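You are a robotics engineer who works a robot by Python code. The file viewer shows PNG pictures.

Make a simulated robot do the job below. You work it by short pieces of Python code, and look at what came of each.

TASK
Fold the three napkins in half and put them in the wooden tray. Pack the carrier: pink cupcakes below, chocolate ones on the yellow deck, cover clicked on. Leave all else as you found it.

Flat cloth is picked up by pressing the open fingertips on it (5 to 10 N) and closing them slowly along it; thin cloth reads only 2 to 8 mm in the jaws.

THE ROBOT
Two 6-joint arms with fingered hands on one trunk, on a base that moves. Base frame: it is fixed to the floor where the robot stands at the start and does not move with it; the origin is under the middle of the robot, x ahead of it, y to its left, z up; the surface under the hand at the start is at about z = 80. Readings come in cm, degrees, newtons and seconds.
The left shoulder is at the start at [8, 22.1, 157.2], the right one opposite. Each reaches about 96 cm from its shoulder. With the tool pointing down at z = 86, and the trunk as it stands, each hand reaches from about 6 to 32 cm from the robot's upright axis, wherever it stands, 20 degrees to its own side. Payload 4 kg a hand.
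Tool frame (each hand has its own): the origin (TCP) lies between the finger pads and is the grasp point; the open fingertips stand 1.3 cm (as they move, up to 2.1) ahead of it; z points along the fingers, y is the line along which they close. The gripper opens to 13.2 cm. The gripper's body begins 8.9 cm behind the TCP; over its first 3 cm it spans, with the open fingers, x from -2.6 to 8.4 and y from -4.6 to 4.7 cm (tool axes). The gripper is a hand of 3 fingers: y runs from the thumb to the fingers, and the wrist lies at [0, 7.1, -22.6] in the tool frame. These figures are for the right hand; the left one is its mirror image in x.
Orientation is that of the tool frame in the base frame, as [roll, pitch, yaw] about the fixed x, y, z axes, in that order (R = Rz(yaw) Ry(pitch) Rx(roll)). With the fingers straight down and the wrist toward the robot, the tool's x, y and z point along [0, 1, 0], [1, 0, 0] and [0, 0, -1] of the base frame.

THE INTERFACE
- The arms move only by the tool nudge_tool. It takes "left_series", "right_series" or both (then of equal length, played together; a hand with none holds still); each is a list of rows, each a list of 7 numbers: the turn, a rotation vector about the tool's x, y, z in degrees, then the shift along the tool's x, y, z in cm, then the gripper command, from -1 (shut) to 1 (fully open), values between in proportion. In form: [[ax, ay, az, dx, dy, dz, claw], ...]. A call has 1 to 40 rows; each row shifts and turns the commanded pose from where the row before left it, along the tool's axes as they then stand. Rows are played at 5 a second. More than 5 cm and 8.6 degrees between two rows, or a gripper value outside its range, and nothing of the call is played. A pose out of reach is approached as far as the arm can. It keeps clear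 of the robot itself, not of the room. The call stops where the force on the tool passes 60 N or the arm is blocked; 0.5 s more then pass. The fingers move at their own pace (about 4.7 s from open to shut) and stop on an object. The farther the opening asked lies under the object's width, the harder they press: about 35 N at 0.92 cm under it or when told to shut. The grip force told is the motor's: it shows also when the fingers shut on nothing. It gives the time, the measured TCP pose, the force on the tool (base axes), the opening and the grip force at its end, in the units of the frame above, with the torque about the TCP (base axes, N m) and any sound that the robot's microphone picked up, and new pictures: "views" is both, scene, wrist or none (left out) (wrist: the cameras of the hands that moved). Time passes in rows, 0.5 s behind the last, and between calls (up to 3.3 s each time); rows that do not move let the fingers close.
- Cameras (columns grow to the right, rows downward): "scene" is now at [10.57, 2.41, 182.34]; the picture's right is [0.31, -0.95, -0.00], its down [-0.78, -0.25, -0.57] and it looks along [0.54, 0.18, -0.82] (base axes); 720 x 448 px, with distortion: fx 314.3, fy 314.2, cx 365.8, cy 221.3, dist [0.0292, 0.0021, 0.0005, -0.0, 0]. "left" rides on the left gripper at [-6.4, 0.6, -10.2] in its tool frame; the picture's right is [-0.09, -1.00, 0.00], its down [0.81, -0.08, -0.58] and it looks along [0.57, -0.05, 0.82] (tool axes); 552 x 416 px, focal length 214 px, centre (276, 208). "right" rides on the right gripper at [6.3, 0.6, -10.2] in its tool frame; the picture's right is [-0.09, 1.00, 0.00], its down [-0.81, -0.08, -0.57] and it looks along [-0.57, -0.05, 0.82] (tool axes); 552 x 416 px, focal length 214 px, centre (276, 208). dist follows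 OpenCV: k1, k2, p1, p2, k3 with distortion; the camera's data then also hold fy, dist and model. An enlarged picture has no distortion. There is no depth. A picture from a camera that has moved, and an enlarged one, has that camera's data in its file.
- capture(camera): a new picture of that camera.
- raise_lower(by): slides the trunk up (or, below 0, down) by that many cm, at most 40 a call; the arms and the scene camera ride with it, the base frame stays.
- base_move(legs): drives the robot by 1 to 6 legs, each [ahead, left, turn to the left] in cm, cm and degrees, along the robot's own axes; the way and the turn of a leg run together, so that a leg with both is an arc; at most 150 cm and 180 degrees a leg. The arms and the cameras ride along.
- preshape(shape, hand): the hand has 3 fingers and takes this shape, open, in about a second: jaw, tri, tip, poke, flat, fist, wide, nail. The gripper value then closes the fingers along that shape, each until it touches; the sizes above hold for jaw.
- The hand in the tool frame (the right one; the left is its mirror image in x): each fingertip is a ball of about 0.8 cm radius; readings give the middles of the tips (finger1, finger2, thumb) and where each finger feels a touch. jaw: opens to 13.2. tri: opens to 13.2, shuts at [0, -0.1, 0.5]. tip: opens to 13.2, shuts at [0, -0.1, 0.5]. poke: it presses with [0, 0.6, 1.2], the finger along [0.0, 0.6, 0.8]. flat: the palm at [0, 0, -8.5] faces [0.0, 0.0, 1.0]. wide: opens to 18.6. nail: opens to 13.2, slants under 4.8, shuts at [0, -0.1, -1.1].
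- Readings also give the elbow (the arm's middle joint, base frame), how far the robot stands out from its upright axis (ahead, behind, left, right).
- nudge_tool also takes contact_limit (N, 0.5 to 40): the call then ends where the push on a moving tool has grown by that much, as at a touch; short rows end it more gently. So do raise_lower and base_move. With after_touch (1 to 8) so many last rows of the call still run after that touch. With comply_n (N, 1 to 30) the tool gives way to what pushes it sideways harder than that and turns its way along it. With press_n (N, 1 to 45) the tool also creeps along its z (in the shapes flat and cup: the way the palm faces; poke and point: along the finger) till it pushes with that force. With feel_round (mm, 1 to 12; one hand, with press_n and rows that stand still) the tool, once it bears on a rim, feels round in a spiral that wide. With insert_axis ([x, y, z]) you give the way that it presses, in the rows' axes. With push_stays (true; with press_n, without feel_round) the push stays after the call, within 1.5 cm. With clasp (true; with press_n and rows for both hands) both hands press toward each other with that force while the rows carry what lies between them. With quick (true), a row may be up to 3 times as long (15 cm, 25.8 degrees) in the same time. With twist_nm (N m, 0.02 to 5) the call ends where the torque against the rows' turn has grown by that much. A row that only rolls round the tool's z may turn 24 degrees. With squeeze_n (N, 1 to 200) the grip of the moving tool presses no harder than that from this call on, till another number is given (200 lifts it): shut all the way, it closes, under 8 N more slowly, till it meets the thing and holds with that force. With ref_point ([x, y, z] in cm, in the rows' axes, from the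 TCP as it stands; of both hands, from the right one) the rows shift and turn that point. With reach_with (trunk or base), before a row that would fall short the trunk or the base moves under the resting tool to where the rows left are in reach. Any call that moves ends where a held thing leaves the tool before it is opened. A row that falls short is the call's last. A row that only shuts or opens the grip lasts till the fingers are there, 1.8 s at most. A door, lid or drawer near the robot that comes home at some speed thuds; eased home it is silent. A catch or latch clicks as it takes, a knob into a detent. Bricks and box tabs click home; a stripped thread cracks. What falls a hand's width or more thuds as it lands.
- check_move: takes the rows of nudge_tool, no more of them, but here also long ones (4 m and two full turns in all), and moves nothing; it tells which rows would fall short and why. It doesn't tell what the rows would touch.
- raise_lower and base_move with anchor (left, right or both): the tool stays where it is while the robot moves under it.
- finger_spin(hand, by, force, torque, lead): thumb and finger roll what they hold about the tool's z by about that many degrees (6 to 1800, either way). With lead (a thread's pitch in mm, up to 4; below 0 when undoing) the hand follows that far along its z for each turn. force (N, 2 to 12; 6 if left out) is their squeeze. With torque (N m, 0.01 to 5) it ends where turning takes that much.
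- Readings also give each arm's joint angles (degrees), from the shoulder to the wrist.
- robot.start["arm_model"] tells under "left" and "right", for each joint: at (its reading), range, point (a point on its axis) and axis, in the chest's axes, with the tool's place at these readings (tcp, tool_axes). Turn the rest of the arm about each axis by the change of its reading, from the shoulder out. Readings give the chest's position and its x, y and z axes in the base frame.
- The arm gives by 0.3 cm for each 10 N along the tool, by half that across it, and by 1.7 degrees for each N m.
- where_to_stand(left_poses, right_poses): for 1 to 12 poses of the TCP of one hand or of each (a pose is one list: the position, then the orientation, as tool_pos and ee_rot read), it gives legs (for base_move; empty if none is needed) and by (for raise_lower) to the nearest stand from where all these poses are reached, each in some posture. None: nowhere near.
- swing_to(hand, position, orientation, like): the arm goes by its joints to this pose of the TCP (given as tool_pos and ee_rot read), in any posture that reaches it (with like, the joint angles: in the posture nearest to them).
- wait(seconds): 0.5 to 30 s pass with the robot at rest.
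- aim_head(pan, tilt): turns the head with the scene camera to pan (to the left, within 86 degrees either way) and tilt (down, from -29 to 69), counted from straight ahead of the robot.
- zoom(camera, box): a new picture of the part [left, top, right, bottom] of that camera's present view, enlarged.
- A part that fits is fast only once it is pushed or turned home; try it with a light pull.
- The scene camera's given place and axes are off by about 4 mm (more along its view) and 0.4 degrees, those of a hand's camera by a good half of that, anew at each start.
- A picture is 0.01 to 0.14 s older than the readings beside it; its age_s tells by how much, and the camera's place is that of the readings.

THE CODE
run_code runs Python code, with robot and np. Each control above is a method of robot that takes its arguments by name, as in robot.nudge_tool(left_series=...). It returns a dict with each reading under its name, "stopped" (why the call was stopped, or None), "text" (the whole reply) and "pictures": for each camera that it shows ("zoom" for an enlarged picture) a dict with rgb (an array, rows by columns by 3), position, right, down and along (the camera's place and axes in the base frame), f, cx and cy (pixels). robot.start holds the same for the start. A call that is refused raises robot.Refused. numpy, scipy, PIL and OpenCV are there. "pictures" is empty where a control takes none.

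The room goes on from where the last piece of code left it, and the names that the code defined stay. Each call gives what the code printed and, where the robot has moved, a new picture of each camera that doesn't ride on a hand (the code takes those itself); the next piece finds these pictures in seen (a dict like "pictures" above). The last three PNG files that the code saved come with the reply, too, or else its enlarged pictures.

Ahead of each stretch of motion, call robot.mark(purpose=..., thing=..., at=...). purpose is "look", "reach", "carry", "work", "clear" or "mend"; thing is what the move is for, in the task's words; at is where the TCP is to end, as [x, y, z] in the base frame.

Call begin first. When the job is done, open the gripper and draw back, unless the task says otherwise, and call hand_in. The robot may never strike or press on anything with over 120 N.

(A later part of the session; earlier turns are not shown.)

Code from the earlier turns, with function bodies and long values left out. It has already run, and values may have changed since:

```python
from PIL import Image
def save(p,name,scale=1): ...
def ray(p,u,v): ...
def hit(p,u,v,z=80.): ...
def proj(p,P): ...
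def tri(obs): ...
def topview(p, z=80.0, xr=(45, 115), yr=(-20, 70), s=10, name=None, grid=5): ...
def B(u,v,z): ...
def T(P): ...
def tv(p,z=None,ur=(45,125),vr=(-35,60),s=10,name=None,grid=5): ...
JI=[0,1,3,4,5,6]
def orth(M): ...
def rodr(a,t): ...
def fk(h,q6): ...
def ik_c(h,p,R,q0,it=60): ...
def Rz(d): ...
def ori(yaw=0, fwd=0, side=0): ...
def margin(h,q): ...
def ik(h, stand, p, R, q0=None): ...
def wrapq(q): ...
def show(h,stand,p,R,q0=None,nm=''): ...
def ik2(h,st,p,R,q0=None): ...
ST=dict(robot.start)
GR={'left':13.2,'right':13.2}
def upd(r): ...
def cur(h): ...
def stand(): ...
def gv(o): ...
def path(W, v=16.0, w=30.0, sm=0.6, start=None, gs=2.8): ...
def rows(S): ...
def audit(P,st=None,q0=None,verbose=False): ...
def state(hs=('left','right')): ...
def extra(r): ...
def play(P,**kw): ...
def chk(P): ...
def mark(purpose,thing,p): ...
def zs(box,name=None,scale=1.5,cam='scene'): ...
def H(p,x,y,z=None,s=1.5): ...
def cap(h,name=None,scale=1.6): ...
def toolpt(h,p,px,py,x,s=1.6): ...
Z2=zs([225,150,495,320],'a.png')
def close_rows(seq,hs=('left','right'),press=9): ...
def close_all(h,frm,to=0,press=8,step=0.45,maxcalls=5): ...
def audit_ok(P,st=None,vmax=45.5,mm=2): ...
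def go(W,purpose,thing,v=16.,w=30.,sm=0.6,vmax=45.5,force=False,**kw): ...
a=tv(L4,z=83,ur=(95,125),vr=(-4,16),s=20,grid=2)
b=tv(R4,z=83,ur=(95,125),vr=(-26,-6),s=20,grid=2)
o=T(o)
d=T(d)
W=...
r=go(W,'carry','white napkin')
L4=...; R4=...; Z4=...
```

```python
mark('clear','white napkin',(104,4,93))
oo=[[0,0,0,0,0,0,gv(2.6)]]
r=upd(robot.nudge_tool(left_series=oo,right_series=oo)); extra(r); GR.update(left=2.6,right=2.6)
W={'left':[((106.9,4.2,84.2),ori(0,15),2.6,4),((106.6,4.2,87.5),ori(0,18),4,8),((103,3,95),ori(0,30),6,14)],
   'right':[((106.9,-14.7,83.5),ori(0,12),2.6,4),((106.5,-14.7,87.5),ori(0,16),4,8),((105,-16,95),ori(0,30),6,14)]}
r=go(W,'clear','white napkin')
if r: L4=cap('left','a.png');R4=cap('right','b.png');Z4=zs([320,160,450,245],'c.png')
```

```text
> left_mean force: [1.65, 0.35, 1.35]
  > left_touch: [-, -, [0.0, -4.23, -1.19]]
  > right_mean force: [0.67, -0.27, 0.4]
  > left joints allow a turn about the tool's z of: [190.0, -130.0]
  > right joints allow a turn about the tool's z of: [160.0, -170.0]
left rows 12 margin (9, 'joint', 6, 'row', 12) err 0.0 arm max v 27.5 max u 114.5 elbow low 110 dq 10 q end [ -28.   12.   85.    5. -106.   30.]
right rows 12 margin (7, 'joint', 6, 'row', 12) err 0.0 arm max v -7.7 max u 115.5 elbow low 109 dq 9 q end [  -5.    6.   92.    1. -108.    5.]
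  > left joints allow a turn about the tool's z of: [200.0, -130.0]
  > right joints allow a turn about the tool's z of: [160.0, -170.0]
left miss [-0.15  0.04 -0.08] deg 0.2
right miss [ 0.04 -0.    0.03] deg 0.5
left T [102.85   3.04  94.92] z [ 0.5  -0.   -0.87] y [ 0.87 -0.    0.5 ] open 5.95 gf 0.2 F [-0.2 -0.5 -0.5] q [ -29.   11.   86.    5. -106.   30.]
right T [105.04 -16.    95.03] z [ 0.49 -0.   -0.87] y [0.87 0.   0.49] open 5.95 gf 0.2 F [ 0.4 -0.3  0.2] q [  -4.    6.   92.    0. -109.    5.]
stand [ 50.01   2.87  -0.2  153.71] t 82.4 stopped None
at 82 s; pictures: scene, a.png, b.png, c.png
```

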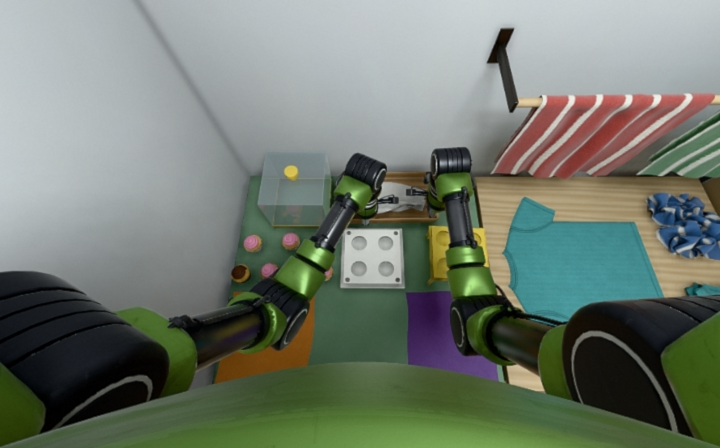

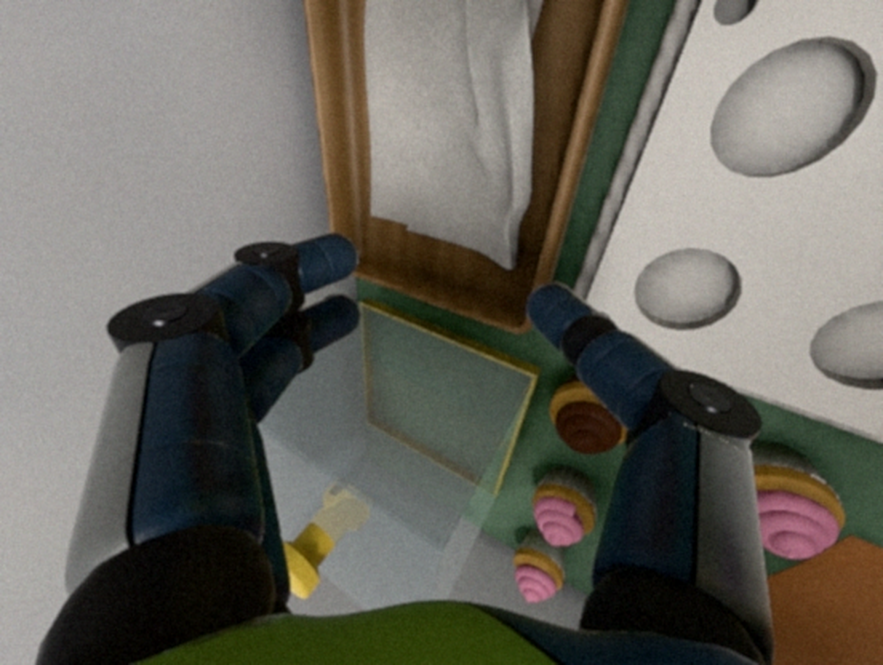

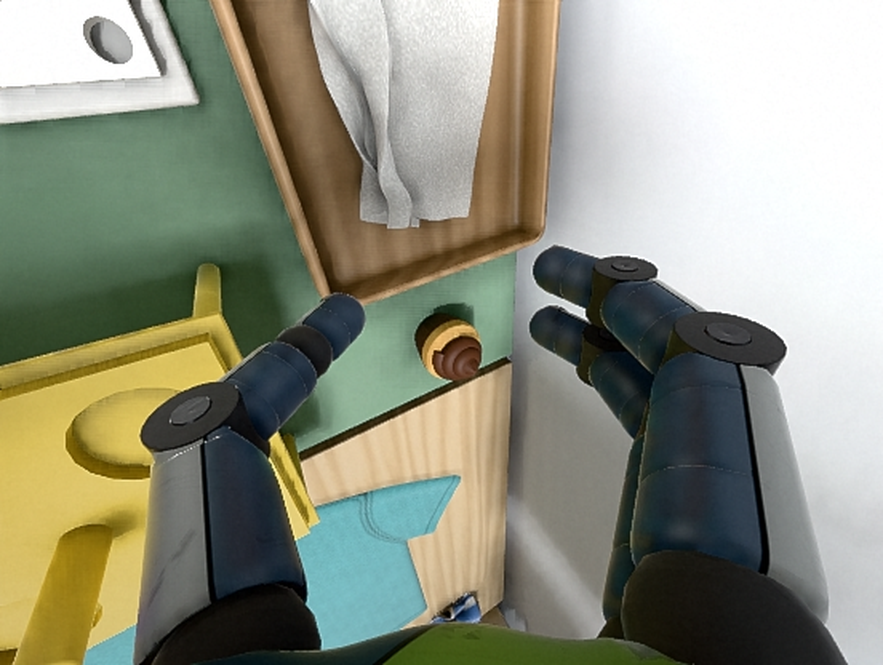

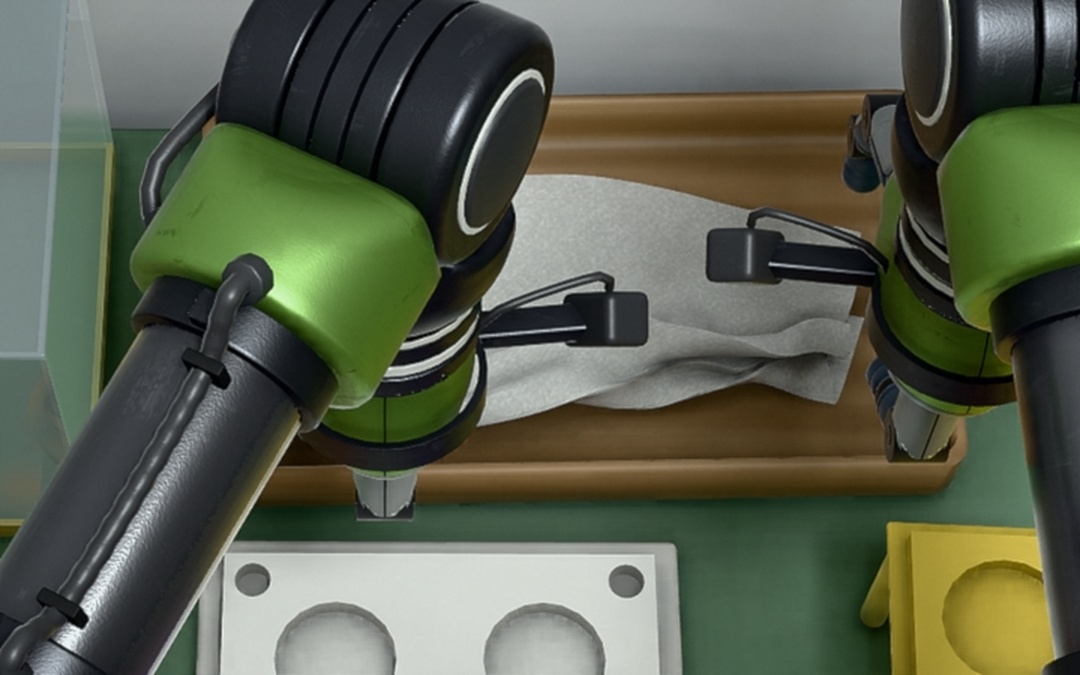

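```python
a=tv(L4,z=81,ur=(100,124),vr=(-6,12),s=25,grid=2);b=tv(R4,z=81,ur=(100,124),vr=(-24,-6),s=25,grid=2)
Image.fromarray(np.hstack([a,b])).save('a.png')
Zr=zs([170,0,350,170],'b.png',cam='right')
Zs=zs([385,180,445,220],'c.png')
```

```text
at 82 s; pictures: a.png, b.png, c.png
```

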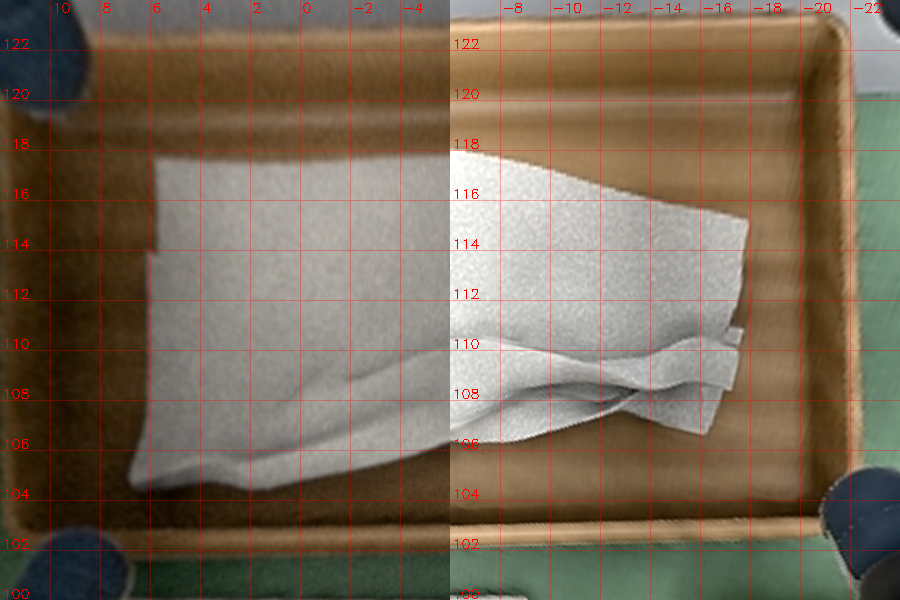

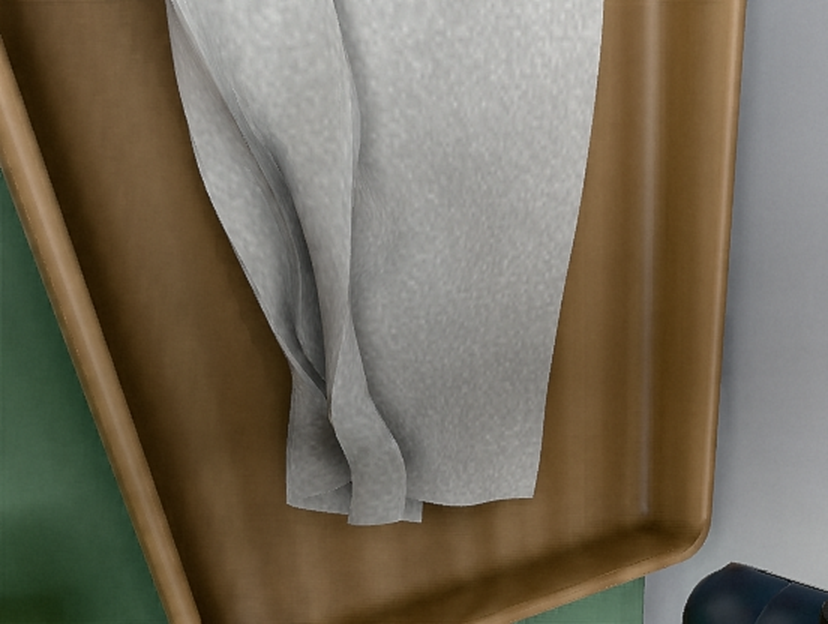

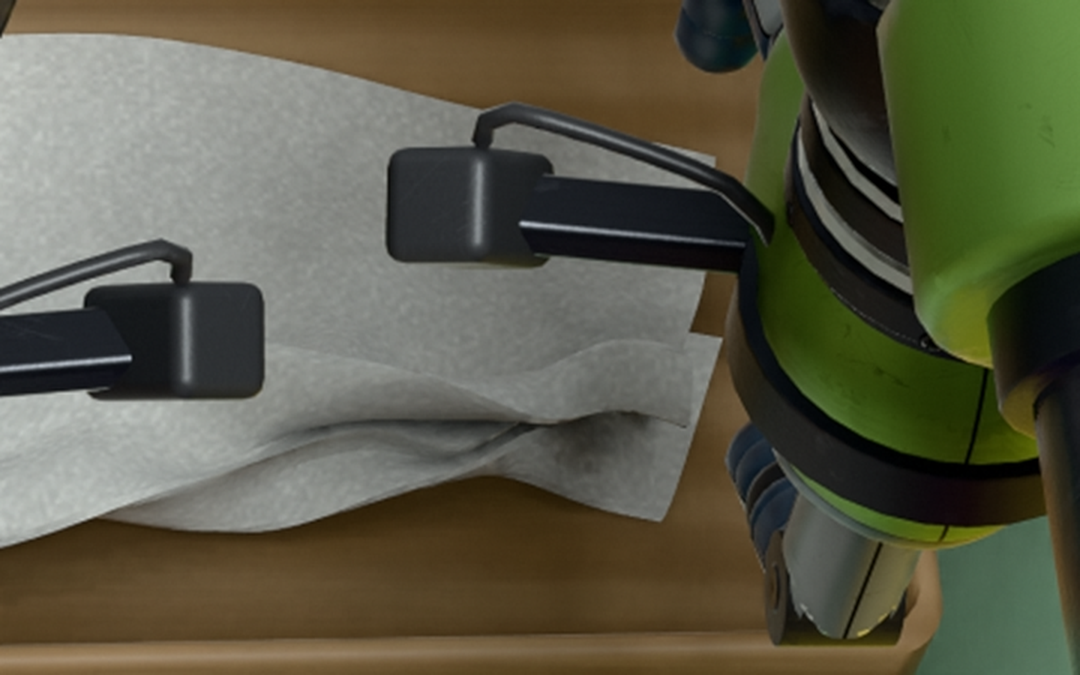

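```python
def tri2(pa,a,pb,b,sa=1.5,sb=1.5):
    X,e=tri([(pa,a[0]/sa,a[1]/sa),(pb,b[0]/sb,b[1]/sb)]); return T(X).round(1),e[0]
for nm,a,b in [('A',(715,157),(534,497)),('B',(722,338),(422,521)),('C',(661,521),(287,505)),('D',(685,427),(350,522)),('E',(690,342),(405,519)),('waist',(535,425),(329,412))]:
    print(nm,tri2(Zs,a,Zr,b))
Zr2=zs([225,90,305,155],'a.png',cam='right')
Zl=zs([220,60,360,190],'b.png',cam='left')
Zs2=zs([405,190,435,212],'c.png')
```

```text
A (array([113.4, -17.3,  83.1]), 0.46)
B (array([111.9, -18.6,  77.9]), 0.4)
C (array([107.5, -17.1,  77.5]), 0.2)
D (array([108.7, -17.3,  79.8]), 0.32)
E (array([109.9, -17.2,  81.5]), 0.32)
waist (array([109.6, -14.5,  77.7]), 0.15)
at 82 s; pictures: a.png, b.png, c.png
```

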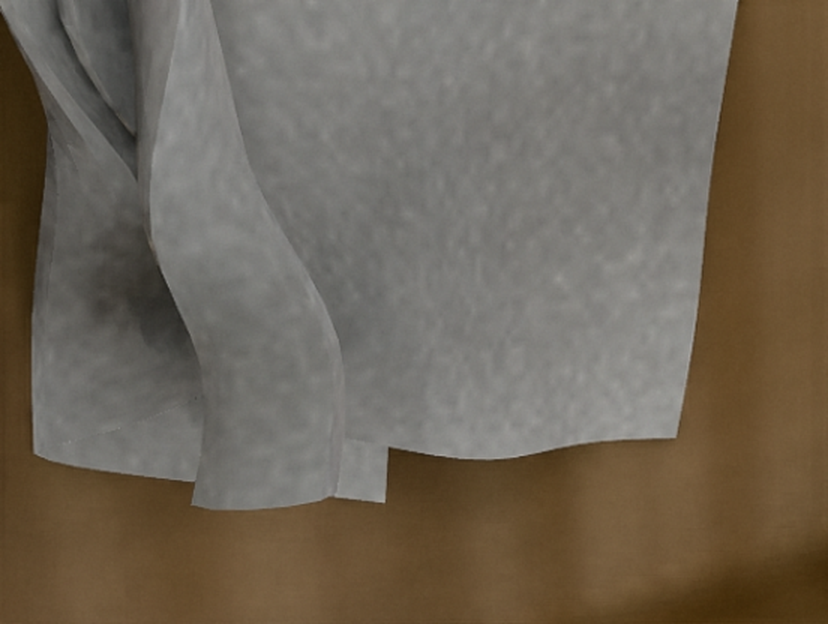

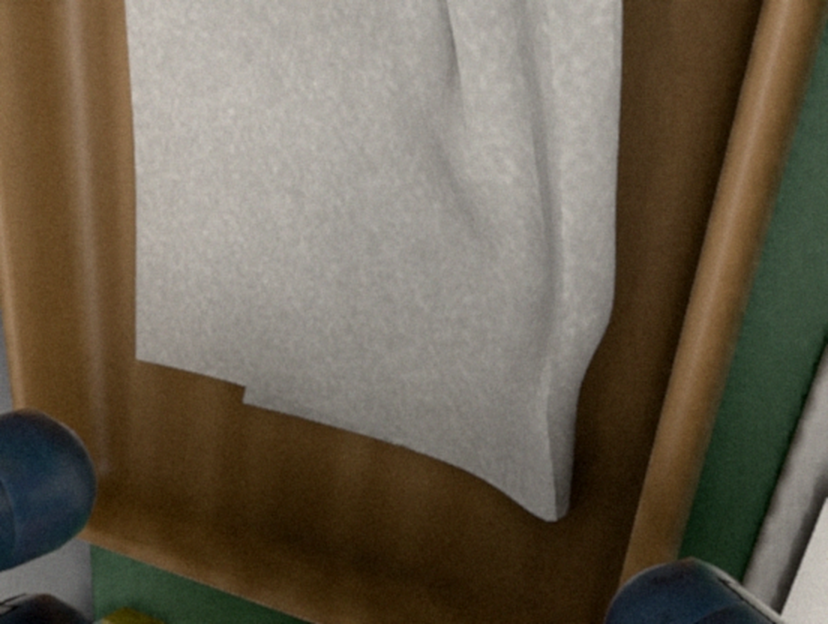

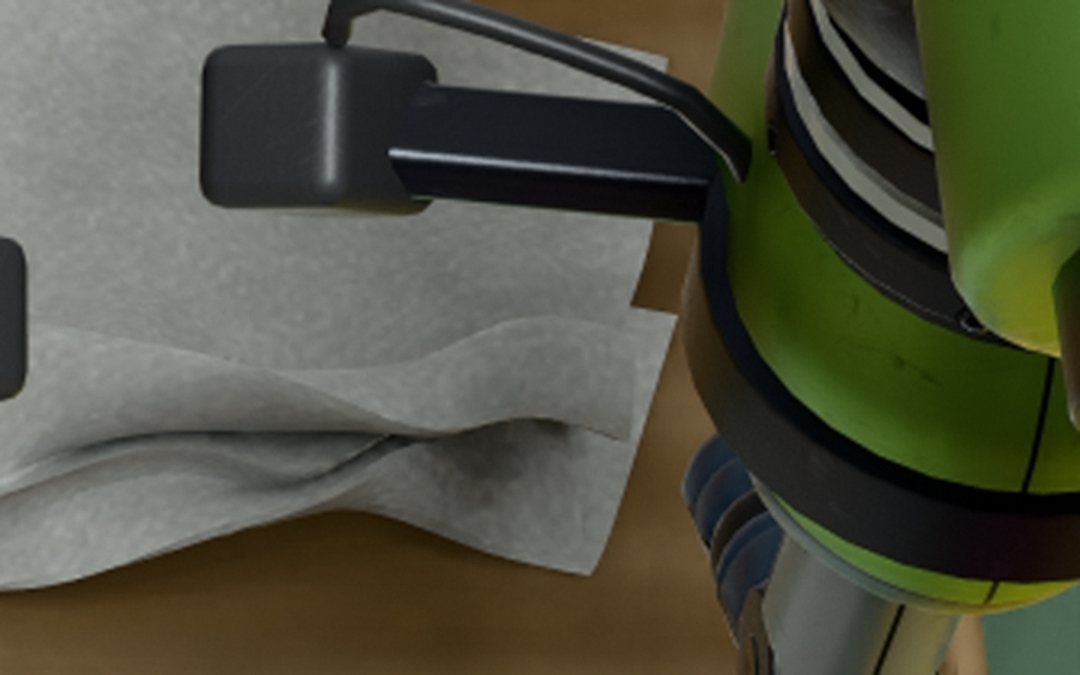

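```python
W={'right':[((108.4,-14.6,86.3),ori(0,14),4.5,10)]}
r=go(W,'mend','white napkin')
if r:
    R5=cap('right','a.png'); Zr5=zs([200,90,360,220],'b.png',cam='right')
```

```text
right rows 8 margin (6, 'joint', 6, 'row', 0) err 0.0 arm max v -7.6 max u 116.8 elbow low 109 dq 9 q end [  -5.   27.   48.    2. -102.    5.]
  > right joints allow a turn about the tool's z of: [160.0, -90.0]
right miss [ 0.05  0.02 -0.02] deg 0.4
right T [108.45 -14.58  86.28] z [ 0.25 -0.   -0.97] y [0.97 0.   0.25] open 4.5 gf 0.1 F [ 0.  -0.6  0.5] q [  -5.   25.   52.    2. -102.    5.]
stand [ 50.05   2.88  -0.2  153.71] t 84.5 stopped None
at 84 s; pictures: scene, a.png, b.png
```

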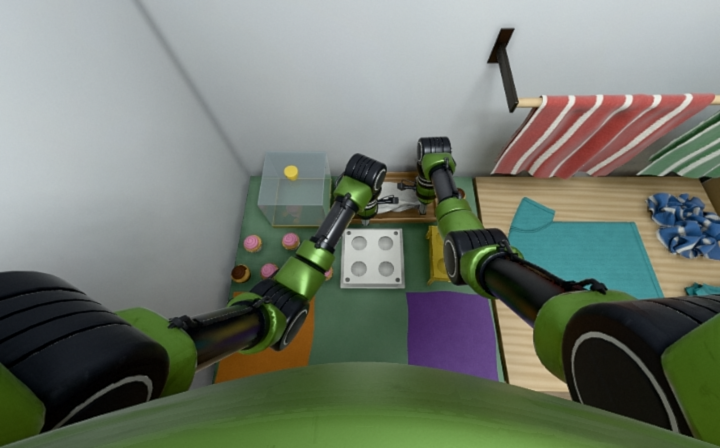

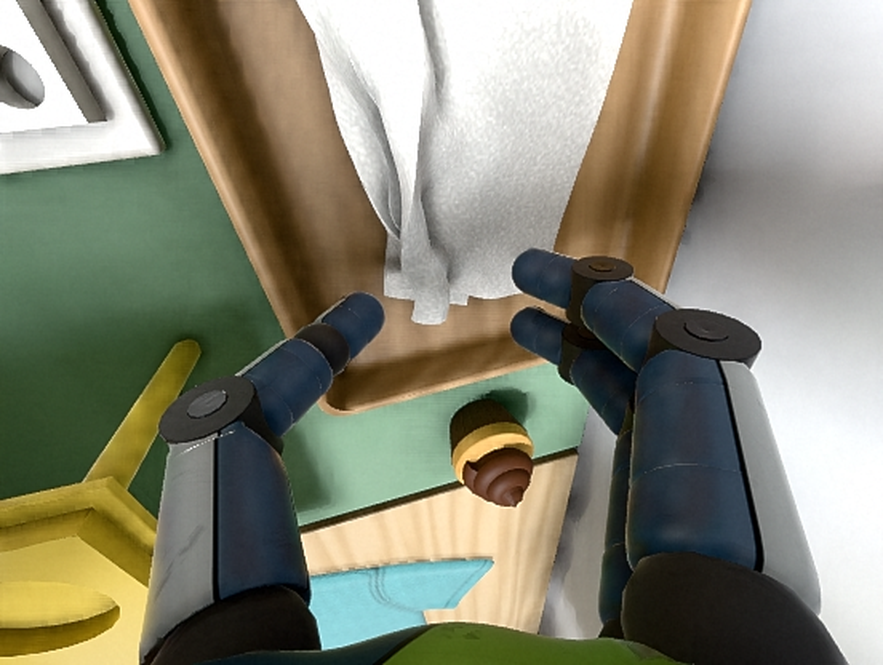

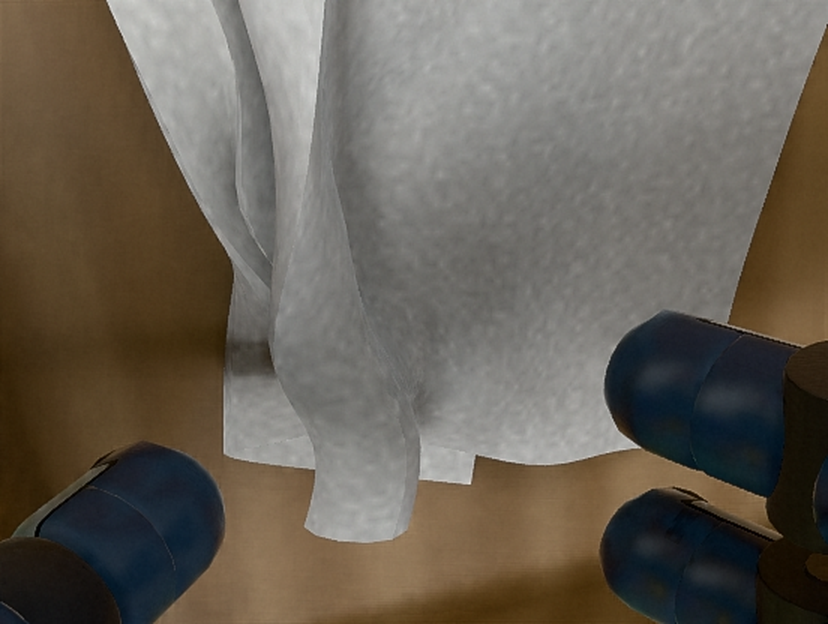

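```python
for nm,a,b in [('B',(385,502),(471,485)),('C',(34,453),(224,455)),('D',(192,505),(305,527)),('E',(333,496),(408,531)),('waist',(152,250),(273,355)),('junction',(137,180),(273,288))]:
    print(nm,tri2(Zr2,a,Zr5,b))
```

```text
B (array([110.9, -17.8,  81. ]), 0.01)
C (array([106.7, -16.2,  81. ]), 0.01)
D (array([107.6, -16.5,  83.3]), 0.02)
E (array([109.1, -16.6,  83.8]), 0.0)
waist (array([107.7, -13.9,  83.2]), 0.13)
junction (array([107.9, -13.3,  82.3]), 0.19)
at 84 s; pictures: none, as the robot has not moved
```

```python
W={'right':[((108.1,-14.8,83.7),ori(0,13),3.6,6),((108.1,-14.8,83.2),ori(0,13),2.2,1.5)]}
r=go(W,'mend','white napkin')
if r:
    r=upd(robot.nudge_tool(right_series=[[0,0,0,0,0,0,-1]]*3)); extra(r); GR['right']=0; state(['right']); print(ST['right_fingertips'])
    R5=cap('right','a.png')
```

```text
right rows 7 margin (14, 'joint', 6, 'row', 1) err 0.0 arm max v -7.5 max u 116.9 elbow low 114 dq 4 q end [ -5.  31.  36.   2. -94.   5.]
  > right joints allow a turn about the tool's z of: [160.0, -80.0]
right miss [-0.05  0.02 -0.02] deg 0.4
right T [108.05 -14.78  83.18] z [ 0.22  0.01 -0.97] y [0.97 0.   0.22] open 2.35 gf 0.0 F [-0.2 -0.3  0.5] q [ -5.  29.  40.   2. -96.   4.]
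stand [ 50.06   2.87  -0.2  153.71] t 86.3 stopped None
  > left_mean force: [0.18, -0.5, -0.65]
  > right_mean force: [-0.01, -0.16, 0.56]
  > right joints allow a turn about the tool's z of: [160.0, -80.0]
right T [108.05 -14.78  83.18] z [ 0.22  0.01 -0.97] y [0.97 0.   0.22] open 0.0 gf 35.2 F [ 0.1 -0.3  0.6] q [ -5.  29.  40.   2. -96.   4.]
stand [ 50.06   2.88  -0.2  153.71] t 88.4 stopped None
[[1.21, 0.39, 0.54], [-1.18, 0.32, 0.52], [0.0, -0.72, 0.39]]
at 88 s; pictures: scene, a.png
```

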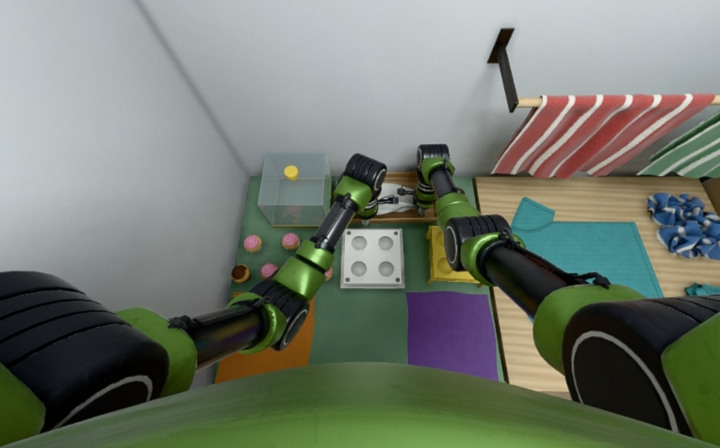

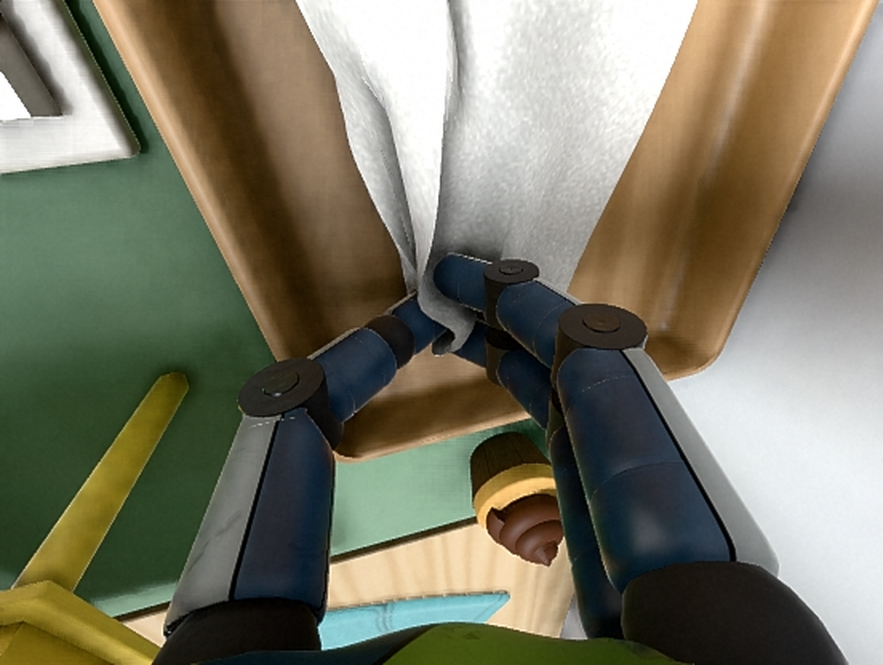

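```python
W={'right':[((110,-15.3,88),ori(0,22),0,7),((114,-17.5,93),ori(0,32),0,7)]}
r=go(W,'mend','white napkin')
if r:
    R5=cap('right','a.png');L5=cap('left','b.png');Z5=zs([340,160,450,235],'c.png')
```

```text
right rows 12 margin (16, 'joint', 6, 'row', 7) err 0.0 arm max v -7.9 max u 116.9 elbow low 112 dq 6 q end [ -2.  20.  70.   0. -98.   2.]
  > right joints allow a turn about the tool's z of: [160.0, -170.0]
right miss [ 0.04 -0.02  0.03] deg 0.2
right T [114.04 -17.52  93.03] z [ 0.53 -0.   -0.85] y [ 0.85 -0.    0.53] open 0.0 gf 35.0 F [ 0.4 -0.4  0.5] q [ -2.  19.  72.   0. -98.   2.]
stand [ 50.05   2.86  -0.2  153.71] t 91.2 stopped None
at 91 s; pictures: scene, a.png, b.png, c.png
```

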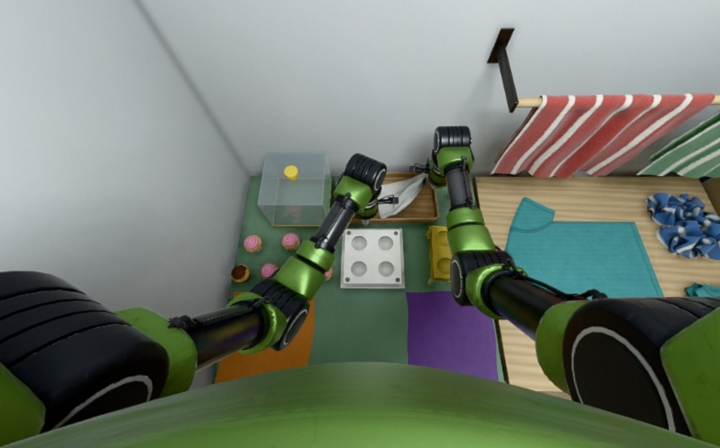

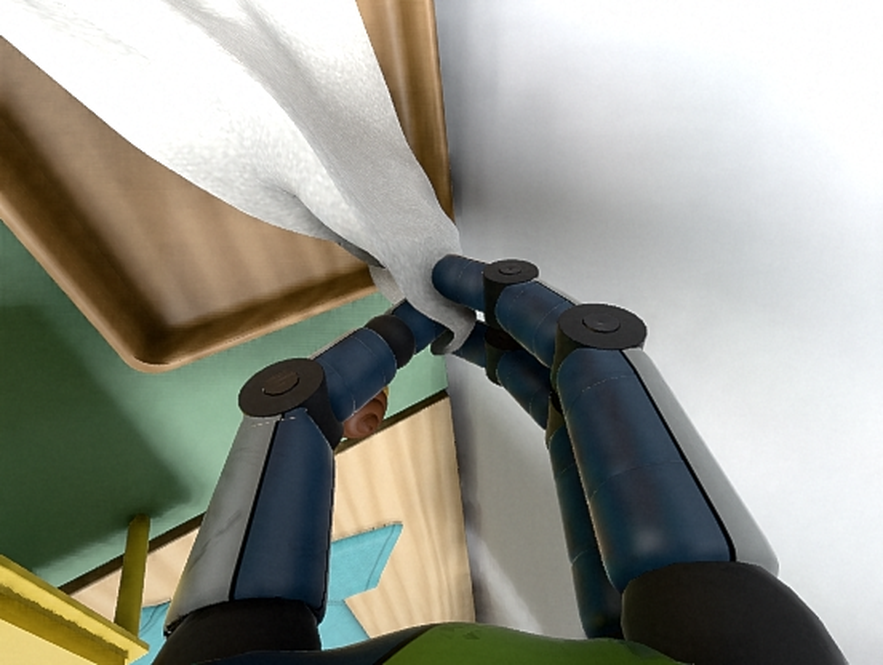

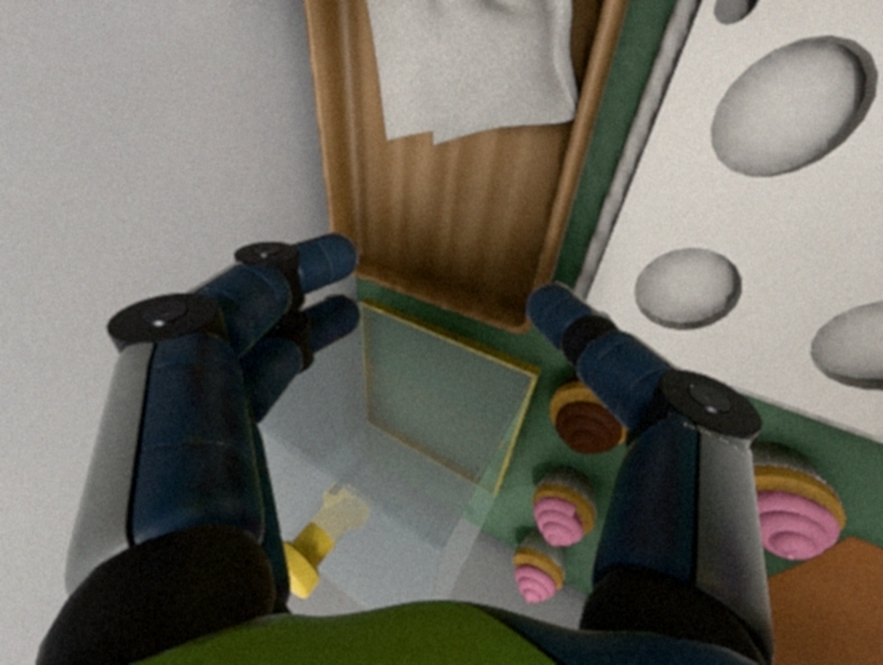

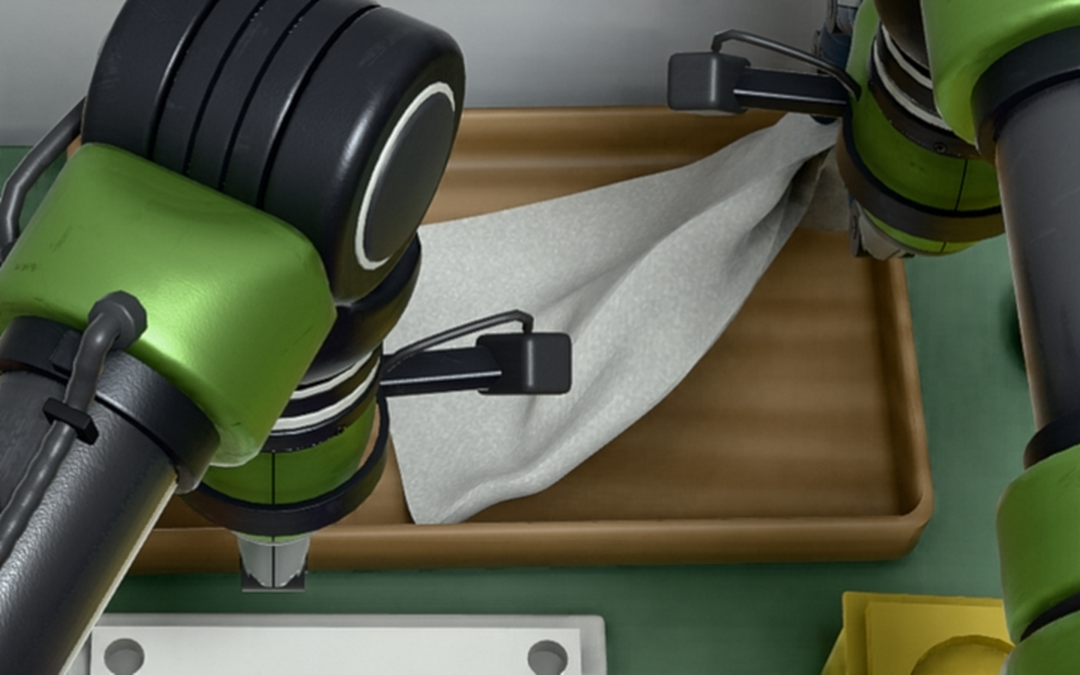

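```python
tv(L5,z=81,ur=(100,124),vr=(-10,12),s=30,grid=2,name='a.png')
st=stand()
for zc in (153.7,149,146,143):
    s=(st[0],st[1],st[2],zc); print(zc)
    for p,t in [((103,3,95),30),((108,-1,88),30),((112,-2,82.2),28),((115,0,82.2),30),((107.5,1,82.2),12)]:
        q,e,_=ik2('left',s,p,ori(0,t)); print('  L',p,t,q.round(0),'%.1f'%e)
    for p,t in [((114,-17.5,93),32),((114,-17.5,89),32)]:
        q,e,_=ik2('right',s,p,ori(0,t)); print('  R',p,t,q.round(0),'%.1f'%e)
```

```text
153.7
  L (103, 3, 95) 30 [ -28.   12.   85.    5. -105.   29.] 0.0
  L (108, -1, 88) 30 [-30.  25.  54.   5. -88.  29.] 0.0
  L (112, -2, 82.2) 28 [-28.  45.  10.   6. -65.  25.] 3.1
  L (115, 0, 82.2) 30 [-25.  46.   8.   5. -63.  23.] 3.9
  L (107.5, 1, 82.2) 12 [-24.  36.  28.  11. -89.  22.] 2.6
  R (114, -17.5, 93) 32 [ -2.  20.  70.   0. -98.   2.] 0.0
  R (114, -17.5, 89) 32 [ -2.  21.  61.   0. -90.   2.] 0.0
149
  L (103, 3, 95) 30 [ -28.   12.   92.    5. -113.   30.] 0.0
  L (108, -1, 88) 30 [-30.  23.  65.   5. -97.  30.] 0.0
  L (112, -2, 82.2) 28 [-28.  40.  25.   6. -76.  26.] 0.0
  L (115, 0, 82.2) 30 [-25.  42.  21.   5. -73.  24.] 0.5
  L (107.5, 1, 82.2) 12 [-24.  42.  22.  11. -90.  22.] 0.0
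  R (114, -17.5, 93) 32 [  -2.   20.   78.    0. -106.    2.] 0.0
  R (114, -17.5, 89) 32 [ -2.  20.  71.   0. -99.   2.] 0.0
146
  L (103, 3, 95) 30 [ -28.   13.   96.    6. -118.   31.] 0.0
  L (108, -1, 88) 30 [ -30.   22.   71.    5. -102.   30.] 0.0
  L (112, -2, 82.2) 28 [-28.  35.  41.   6. -86.  27.] 0.0
  L (115, 0, 82.2) 30 [-25.  38.  34.   4. -82.  24.] 0.0
  L (107.5, 1, 82.2) 12 [ -24.   36.   39.   12. -101.   24.] 0.0
  R (114, -17.5, 93) 32 [  -2.   20.   83.    0. -111.    2.] 0.0
  R (114, -17.5, 89) 32 [  -2.   20.   76.    0. -104.    2.] 0.0
143
  L (103, 3, 95) 30 [ -28.   14.  100.    6. -123.   31.] 0.0
  L (108, -1, 88) 30 [ -30.   22.   76.    5. -107.   31.] 0.0
  L (112, -2, 82.2) 28 [-28.  32.  50.   6. -93.  28.] 0.0
  L (115, 0, 82.2) 30 [-25.  35.  45.   4. -90.  25.] 0.0
  L (107.5, 1, 82.2) 12 [ -24.   33.   49.   12. -108.   26.] 0.0
  R (114, -17.5, 93) 32 [  -2.   21.   86.    0. -115.    2.] 0.0
  R (114, -17.5, 89) 32 [  -2.   20.   81.    0. -109.    2.] 0.0
at 91 s; pictures: a.png
```

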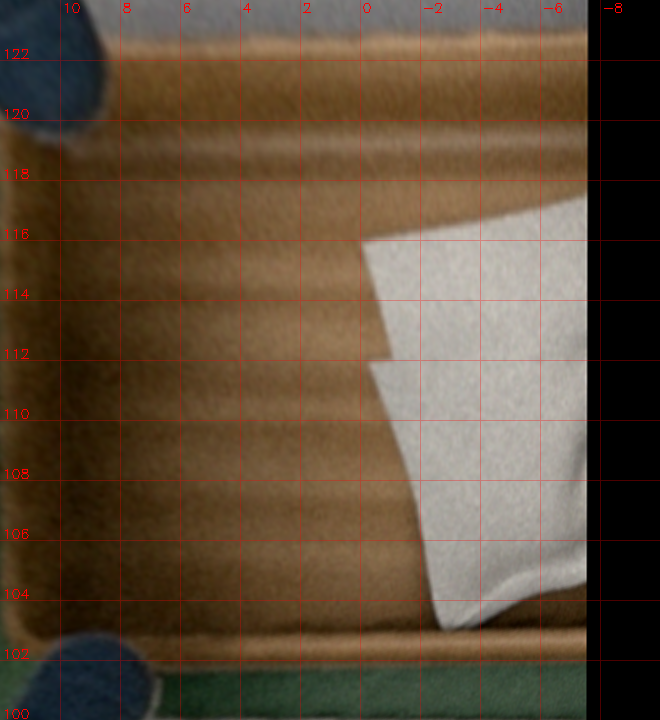

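```python
W={'left':[((106,0,90),ori(0,28),3),((110,-3.5,86),ori(0,28),1.2)],'right':[((113.5,-19.8,89),ori(0,31),0),((113,-21.3,86.8),ori(0,30),0)]}
r=go(W,'mend','white napkin',v=9)
if r:
    r=upd(robot.raise_lower(by=-7.5,anchor='both')); extra(r); state()
    L5=cap('left','b.png');R5=cap('right','c.png');tv(L5,z=81,ur=(100,124),vr=(-12,10),s=30,grid=2,name='a.png')
```

```text
left rows 11 margin (10, 'joint', 6, 'row', 0) err 0.0 arm max v 27.5 max u 112.7 elbow low 110 dq 8 q end [-30.  38.  28.   6. -77.  29.]
right rows 11 margin (17, 'joint', 6, 'row', 0) err 0.0 arm max v -10.5 max u 115.0 elbow low 112 dq 2 q end [  2.  22.  56.  -0. -88.  -2.]
  > left joints allow a turn about the tool's z of: [20.0, -120.0]
  > right joints allow a turn about the tool's z of: [170.0, -170.0]
left miss [0.01 0.01 0.14] deg 0.4
right miss [-0.04 -0.06  0.  ] deg 0.2
left T [110.01  -3.49  86.14] z [ 0.47 -0.   -0.89] y [0.89 0.   0.47] open 1.1 gf 0.0 F [-0.2 -0.8  0.4] q [-31.  36.  32.   6. -79.  29.]
right T [112.96 -21.36  86.8 ] z [ 0.5  -0.   -0.87] y [0.87 0.   0.5 ] open 0.0 gf 34.4 F [ 0.6 -0.3  0.8] q [  2.  21.  59.  -1. -89.  -2.]
stand [ 50.1    2.81  -0.2  153.71] t 94.9 stopped None
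left T [110.    -3.43  86.25] z [ 0.47 -0.   -0.89] y [0.89 0.   0.47] open 1.1 gf 0.1 F [-0.2 -0.5 -0.7] q [-31.  29.  57.   6. -97.  31.]
right T [112.95 -21.31  86.86] z [ 0.5  -0.   -0.87] y [0.87 0.   0.5 ] open 0.0 gf 35.1 F [ 0.3 -0.4  0.5] q [   2.   18.   75.   -1. -103.   -2.]
stand [ 50.07   2.82  -0.2  146.39] t 96.5 stopped None
at 97 s; pictures: scene, b.png, c.png, a.png
```

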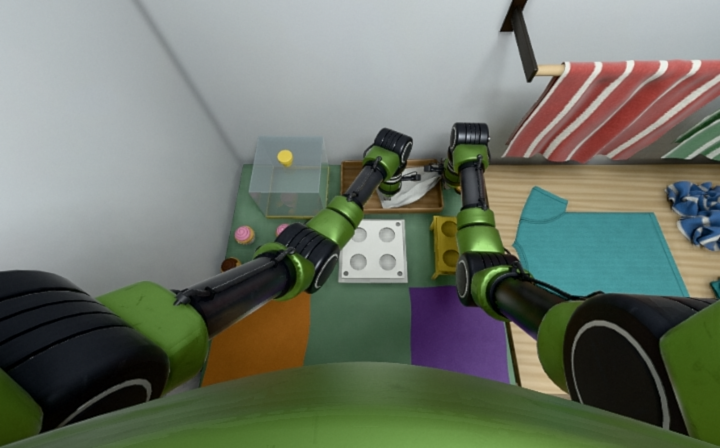

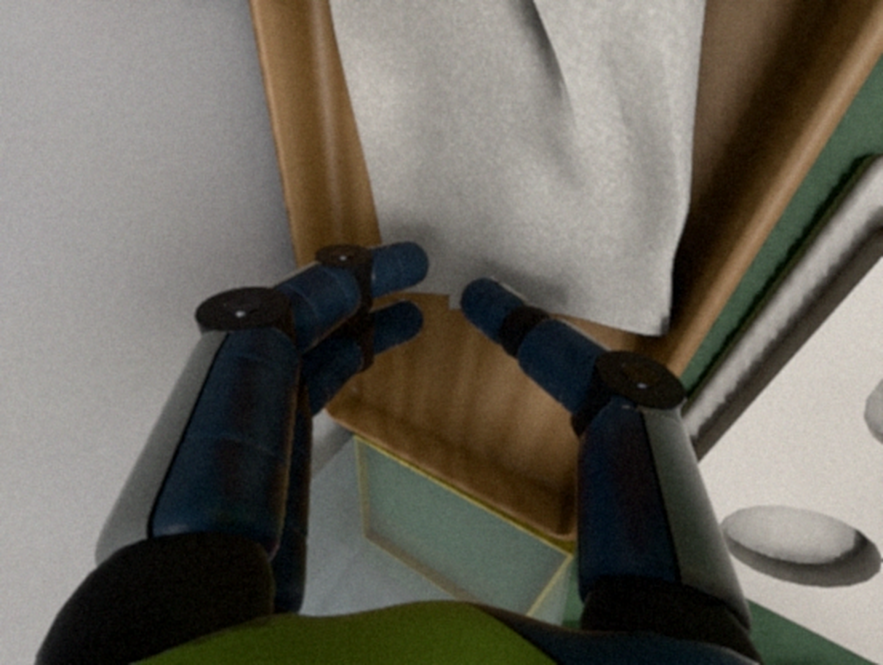

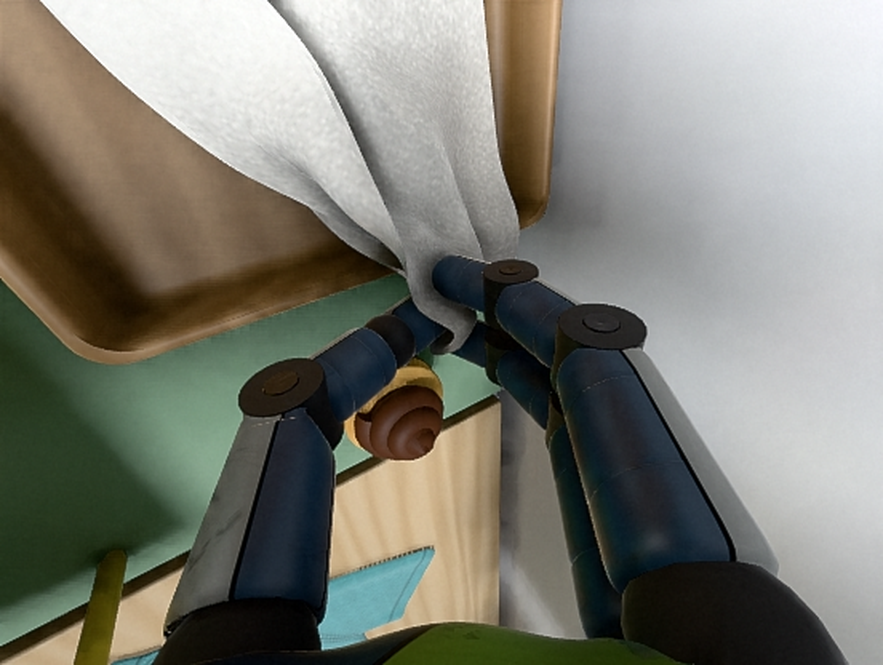

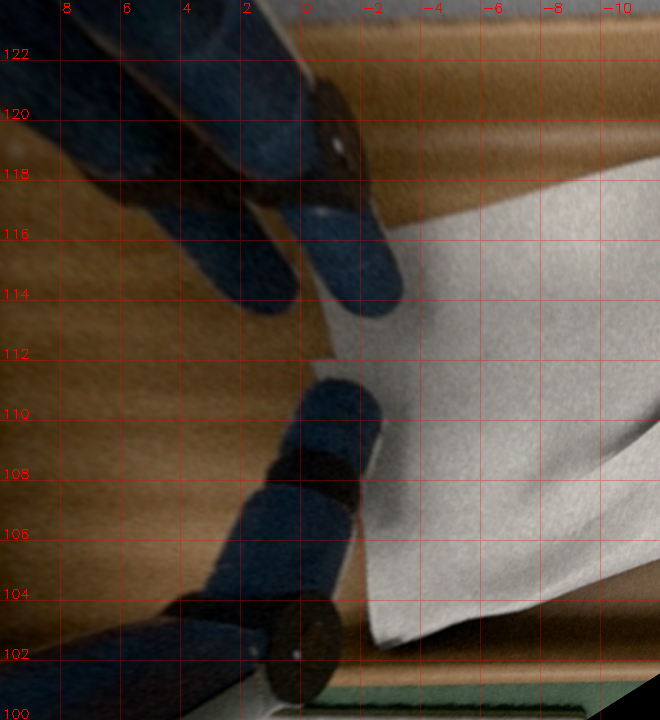

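```python
mark('mend','white napkin',(113.4,0,82.4))
P=path({'left':[((109.3,-3.7,83.8),ori(0,28),1.2,6),((109.3,-3.7,81.6),None,1.2,1.5)]},sm=0.2)
r=play(P,contact_limit=3.5)
p,R=cur('left'); print(p)
if r['stopped']:
    pr,Rr=cur('right')
    W={'left':[(p+np.array([4.2,3.5,-0.05]),R,1.2)],'right':[(pr+np.array([0,3.7,0]),Rr,0)]}
    r=go(W,'mend','white napkin',v=3.5)
    L5=cap('left','b.png');tv(L5,z=81,ur=(100,124),vr=(-12,10),s=30,grid=2,name='a.png')
```

```text
> left joints allow a turn about the tool's z of: [210.0, -120.0]
  > stopped in row 9 (left hand): the force on the tool changed by as much as was asked; the commanded pose now lies on the row's line, as far along as the tool got
left miss [ 0.04 -0.03  1.14] deg 0.1
left T [109.34  -3.73  82.74] z [ 0.47 -0.   -0.88] y [0.88 0.   0.47] open 1.15 gf 0.1 F [ 0.4 -0.7  1. ] q [-32.  30.  50.   6. -90.  31.]
stand [ 50.09   2.82  -0.2  146.4 ] t 99.2 stopped stopped in row 9 (left hand): the force on the tool changed by as much as was asked; the commanded pose now lies on the row's line, as far along as the tool got
[109.34  -3.73  82.74]
left rows 11 margin (26, 'joint', 6, 'row', 2) err 0.0 arm max v 21.8 max u 116.2 elbow low 108 dq 1 q end [-26.  36.  39.   5. -86.  25.]
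right rows 11 margin (13, 'joint', 6, 'row', 11) err 0.0 arm max v -10.5 max u 114.9 elbow low 104 dq 1 q end [  -2.   19.   73.    0. -102.    2.]
  > left joints allow a turn about the tool's z of: [200.0, -130.0]
  > right joints allow a turn about the tool's z of: [160.0, -170.0]
left miss [-0.12  0.01  0.08] deg 0.1
right miss [-0.05 -0.    0.03] deg 0.0
left T [113.42  -0.23  82.77] z [ 0.47 -0.   -0.88] y [0.88 0.   0.47] open 1.2 gf 0.1 F [-0.5 -1.4  3.3] q [-26.  35.  41.   5. -87.  25.]
right T [112.92 -17.61  86.8 ] z [ 0.5  -0.   -0.87] y [0.87 0.   0.5 ] open 0.0 gf 35.4 F [ 0.6 -1.1  0.2] q [  -2.   18.   74.    0. -103.    2.]
stand [ 50.02   2.83  -0.2  146.4 ] t 101.9 stopped None
at 102 s; pictures: scene, b.png, a.png
```

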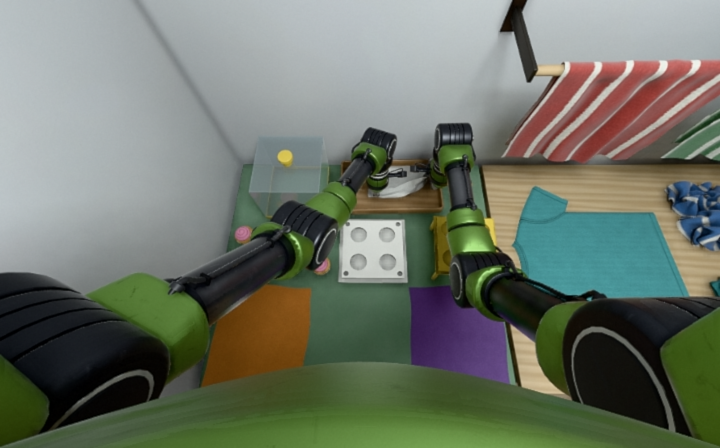

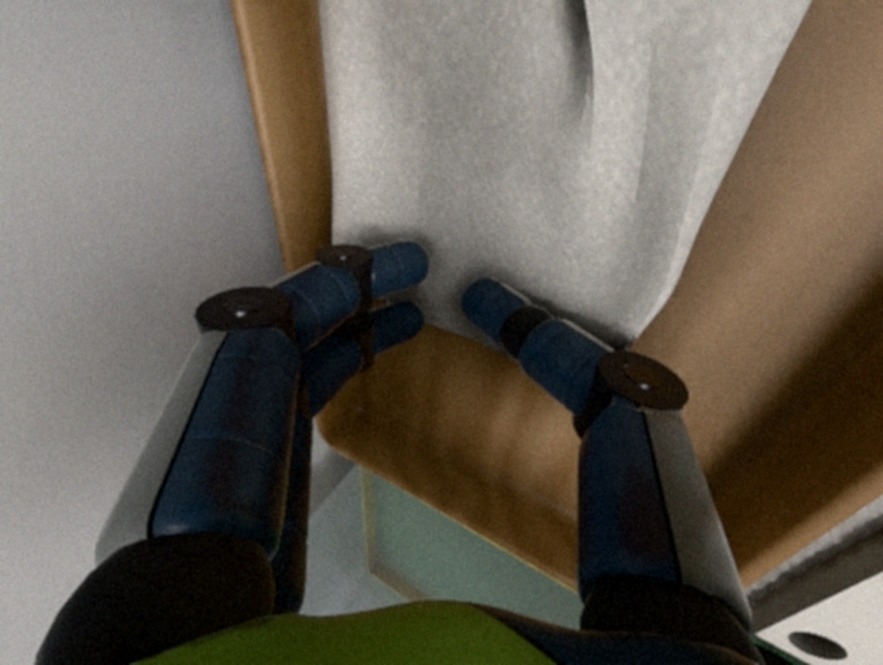

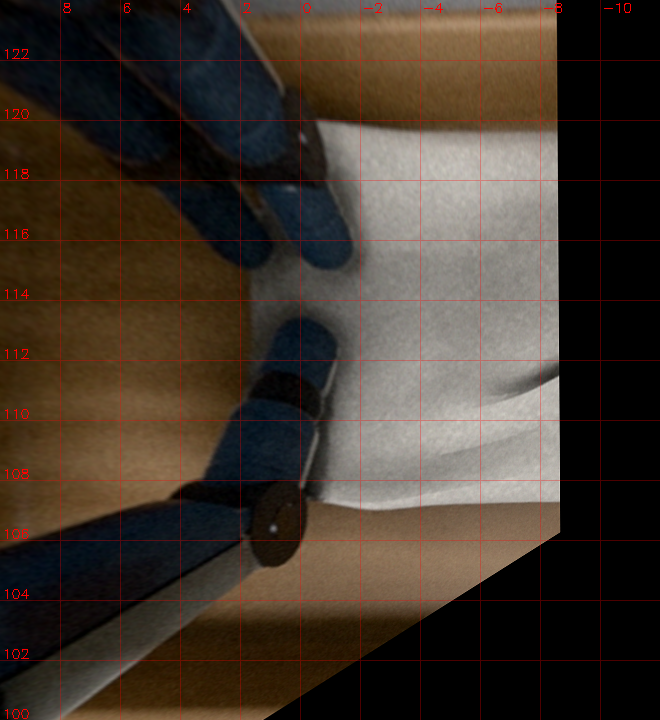

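```python
W={'left':[((113,-0.3,85),ori(0,26),1.6,6),((108.6,-0.6,85.2),ori(0,12),3.6,7)]}
r=go(W,'mend','white napkin')
L6=cap('left','b.png');tv(L6,z=81,ur=(100,124),vr=(-12,10),s=30,grid=2,name='a.png'); Zl6=zs([210,100,370,230],'c.png',cam='left')
```

```text
left rows 9 margin (11, 'joint', 6, 'row', 9) err 0.0 arm max v 22.0 max u 117.8 elbow low 110 dq 3 q end [ -25.   38.   40.   12. -104.   26.]
  > left joints allow a turn about the tool's z of: [200.0, -140.0]
left miss [ 0.08 -0.   -0.12] deg 0.2
left T [108.68  -0.6   85.08] z [ 0.21  0.   -0.98] y [ 0.98 -0.    0.21] open 3.52 gf 0.1 F [ 0.  -0.2  0. ] q [ -26.   38.   42.   12. -104.   26.]
stand [ 50.09   2.85  -0.2  146.4 ] t 104.4 stopped None
at 104 s; pictures: scene, b.png, a.png, c.png
```

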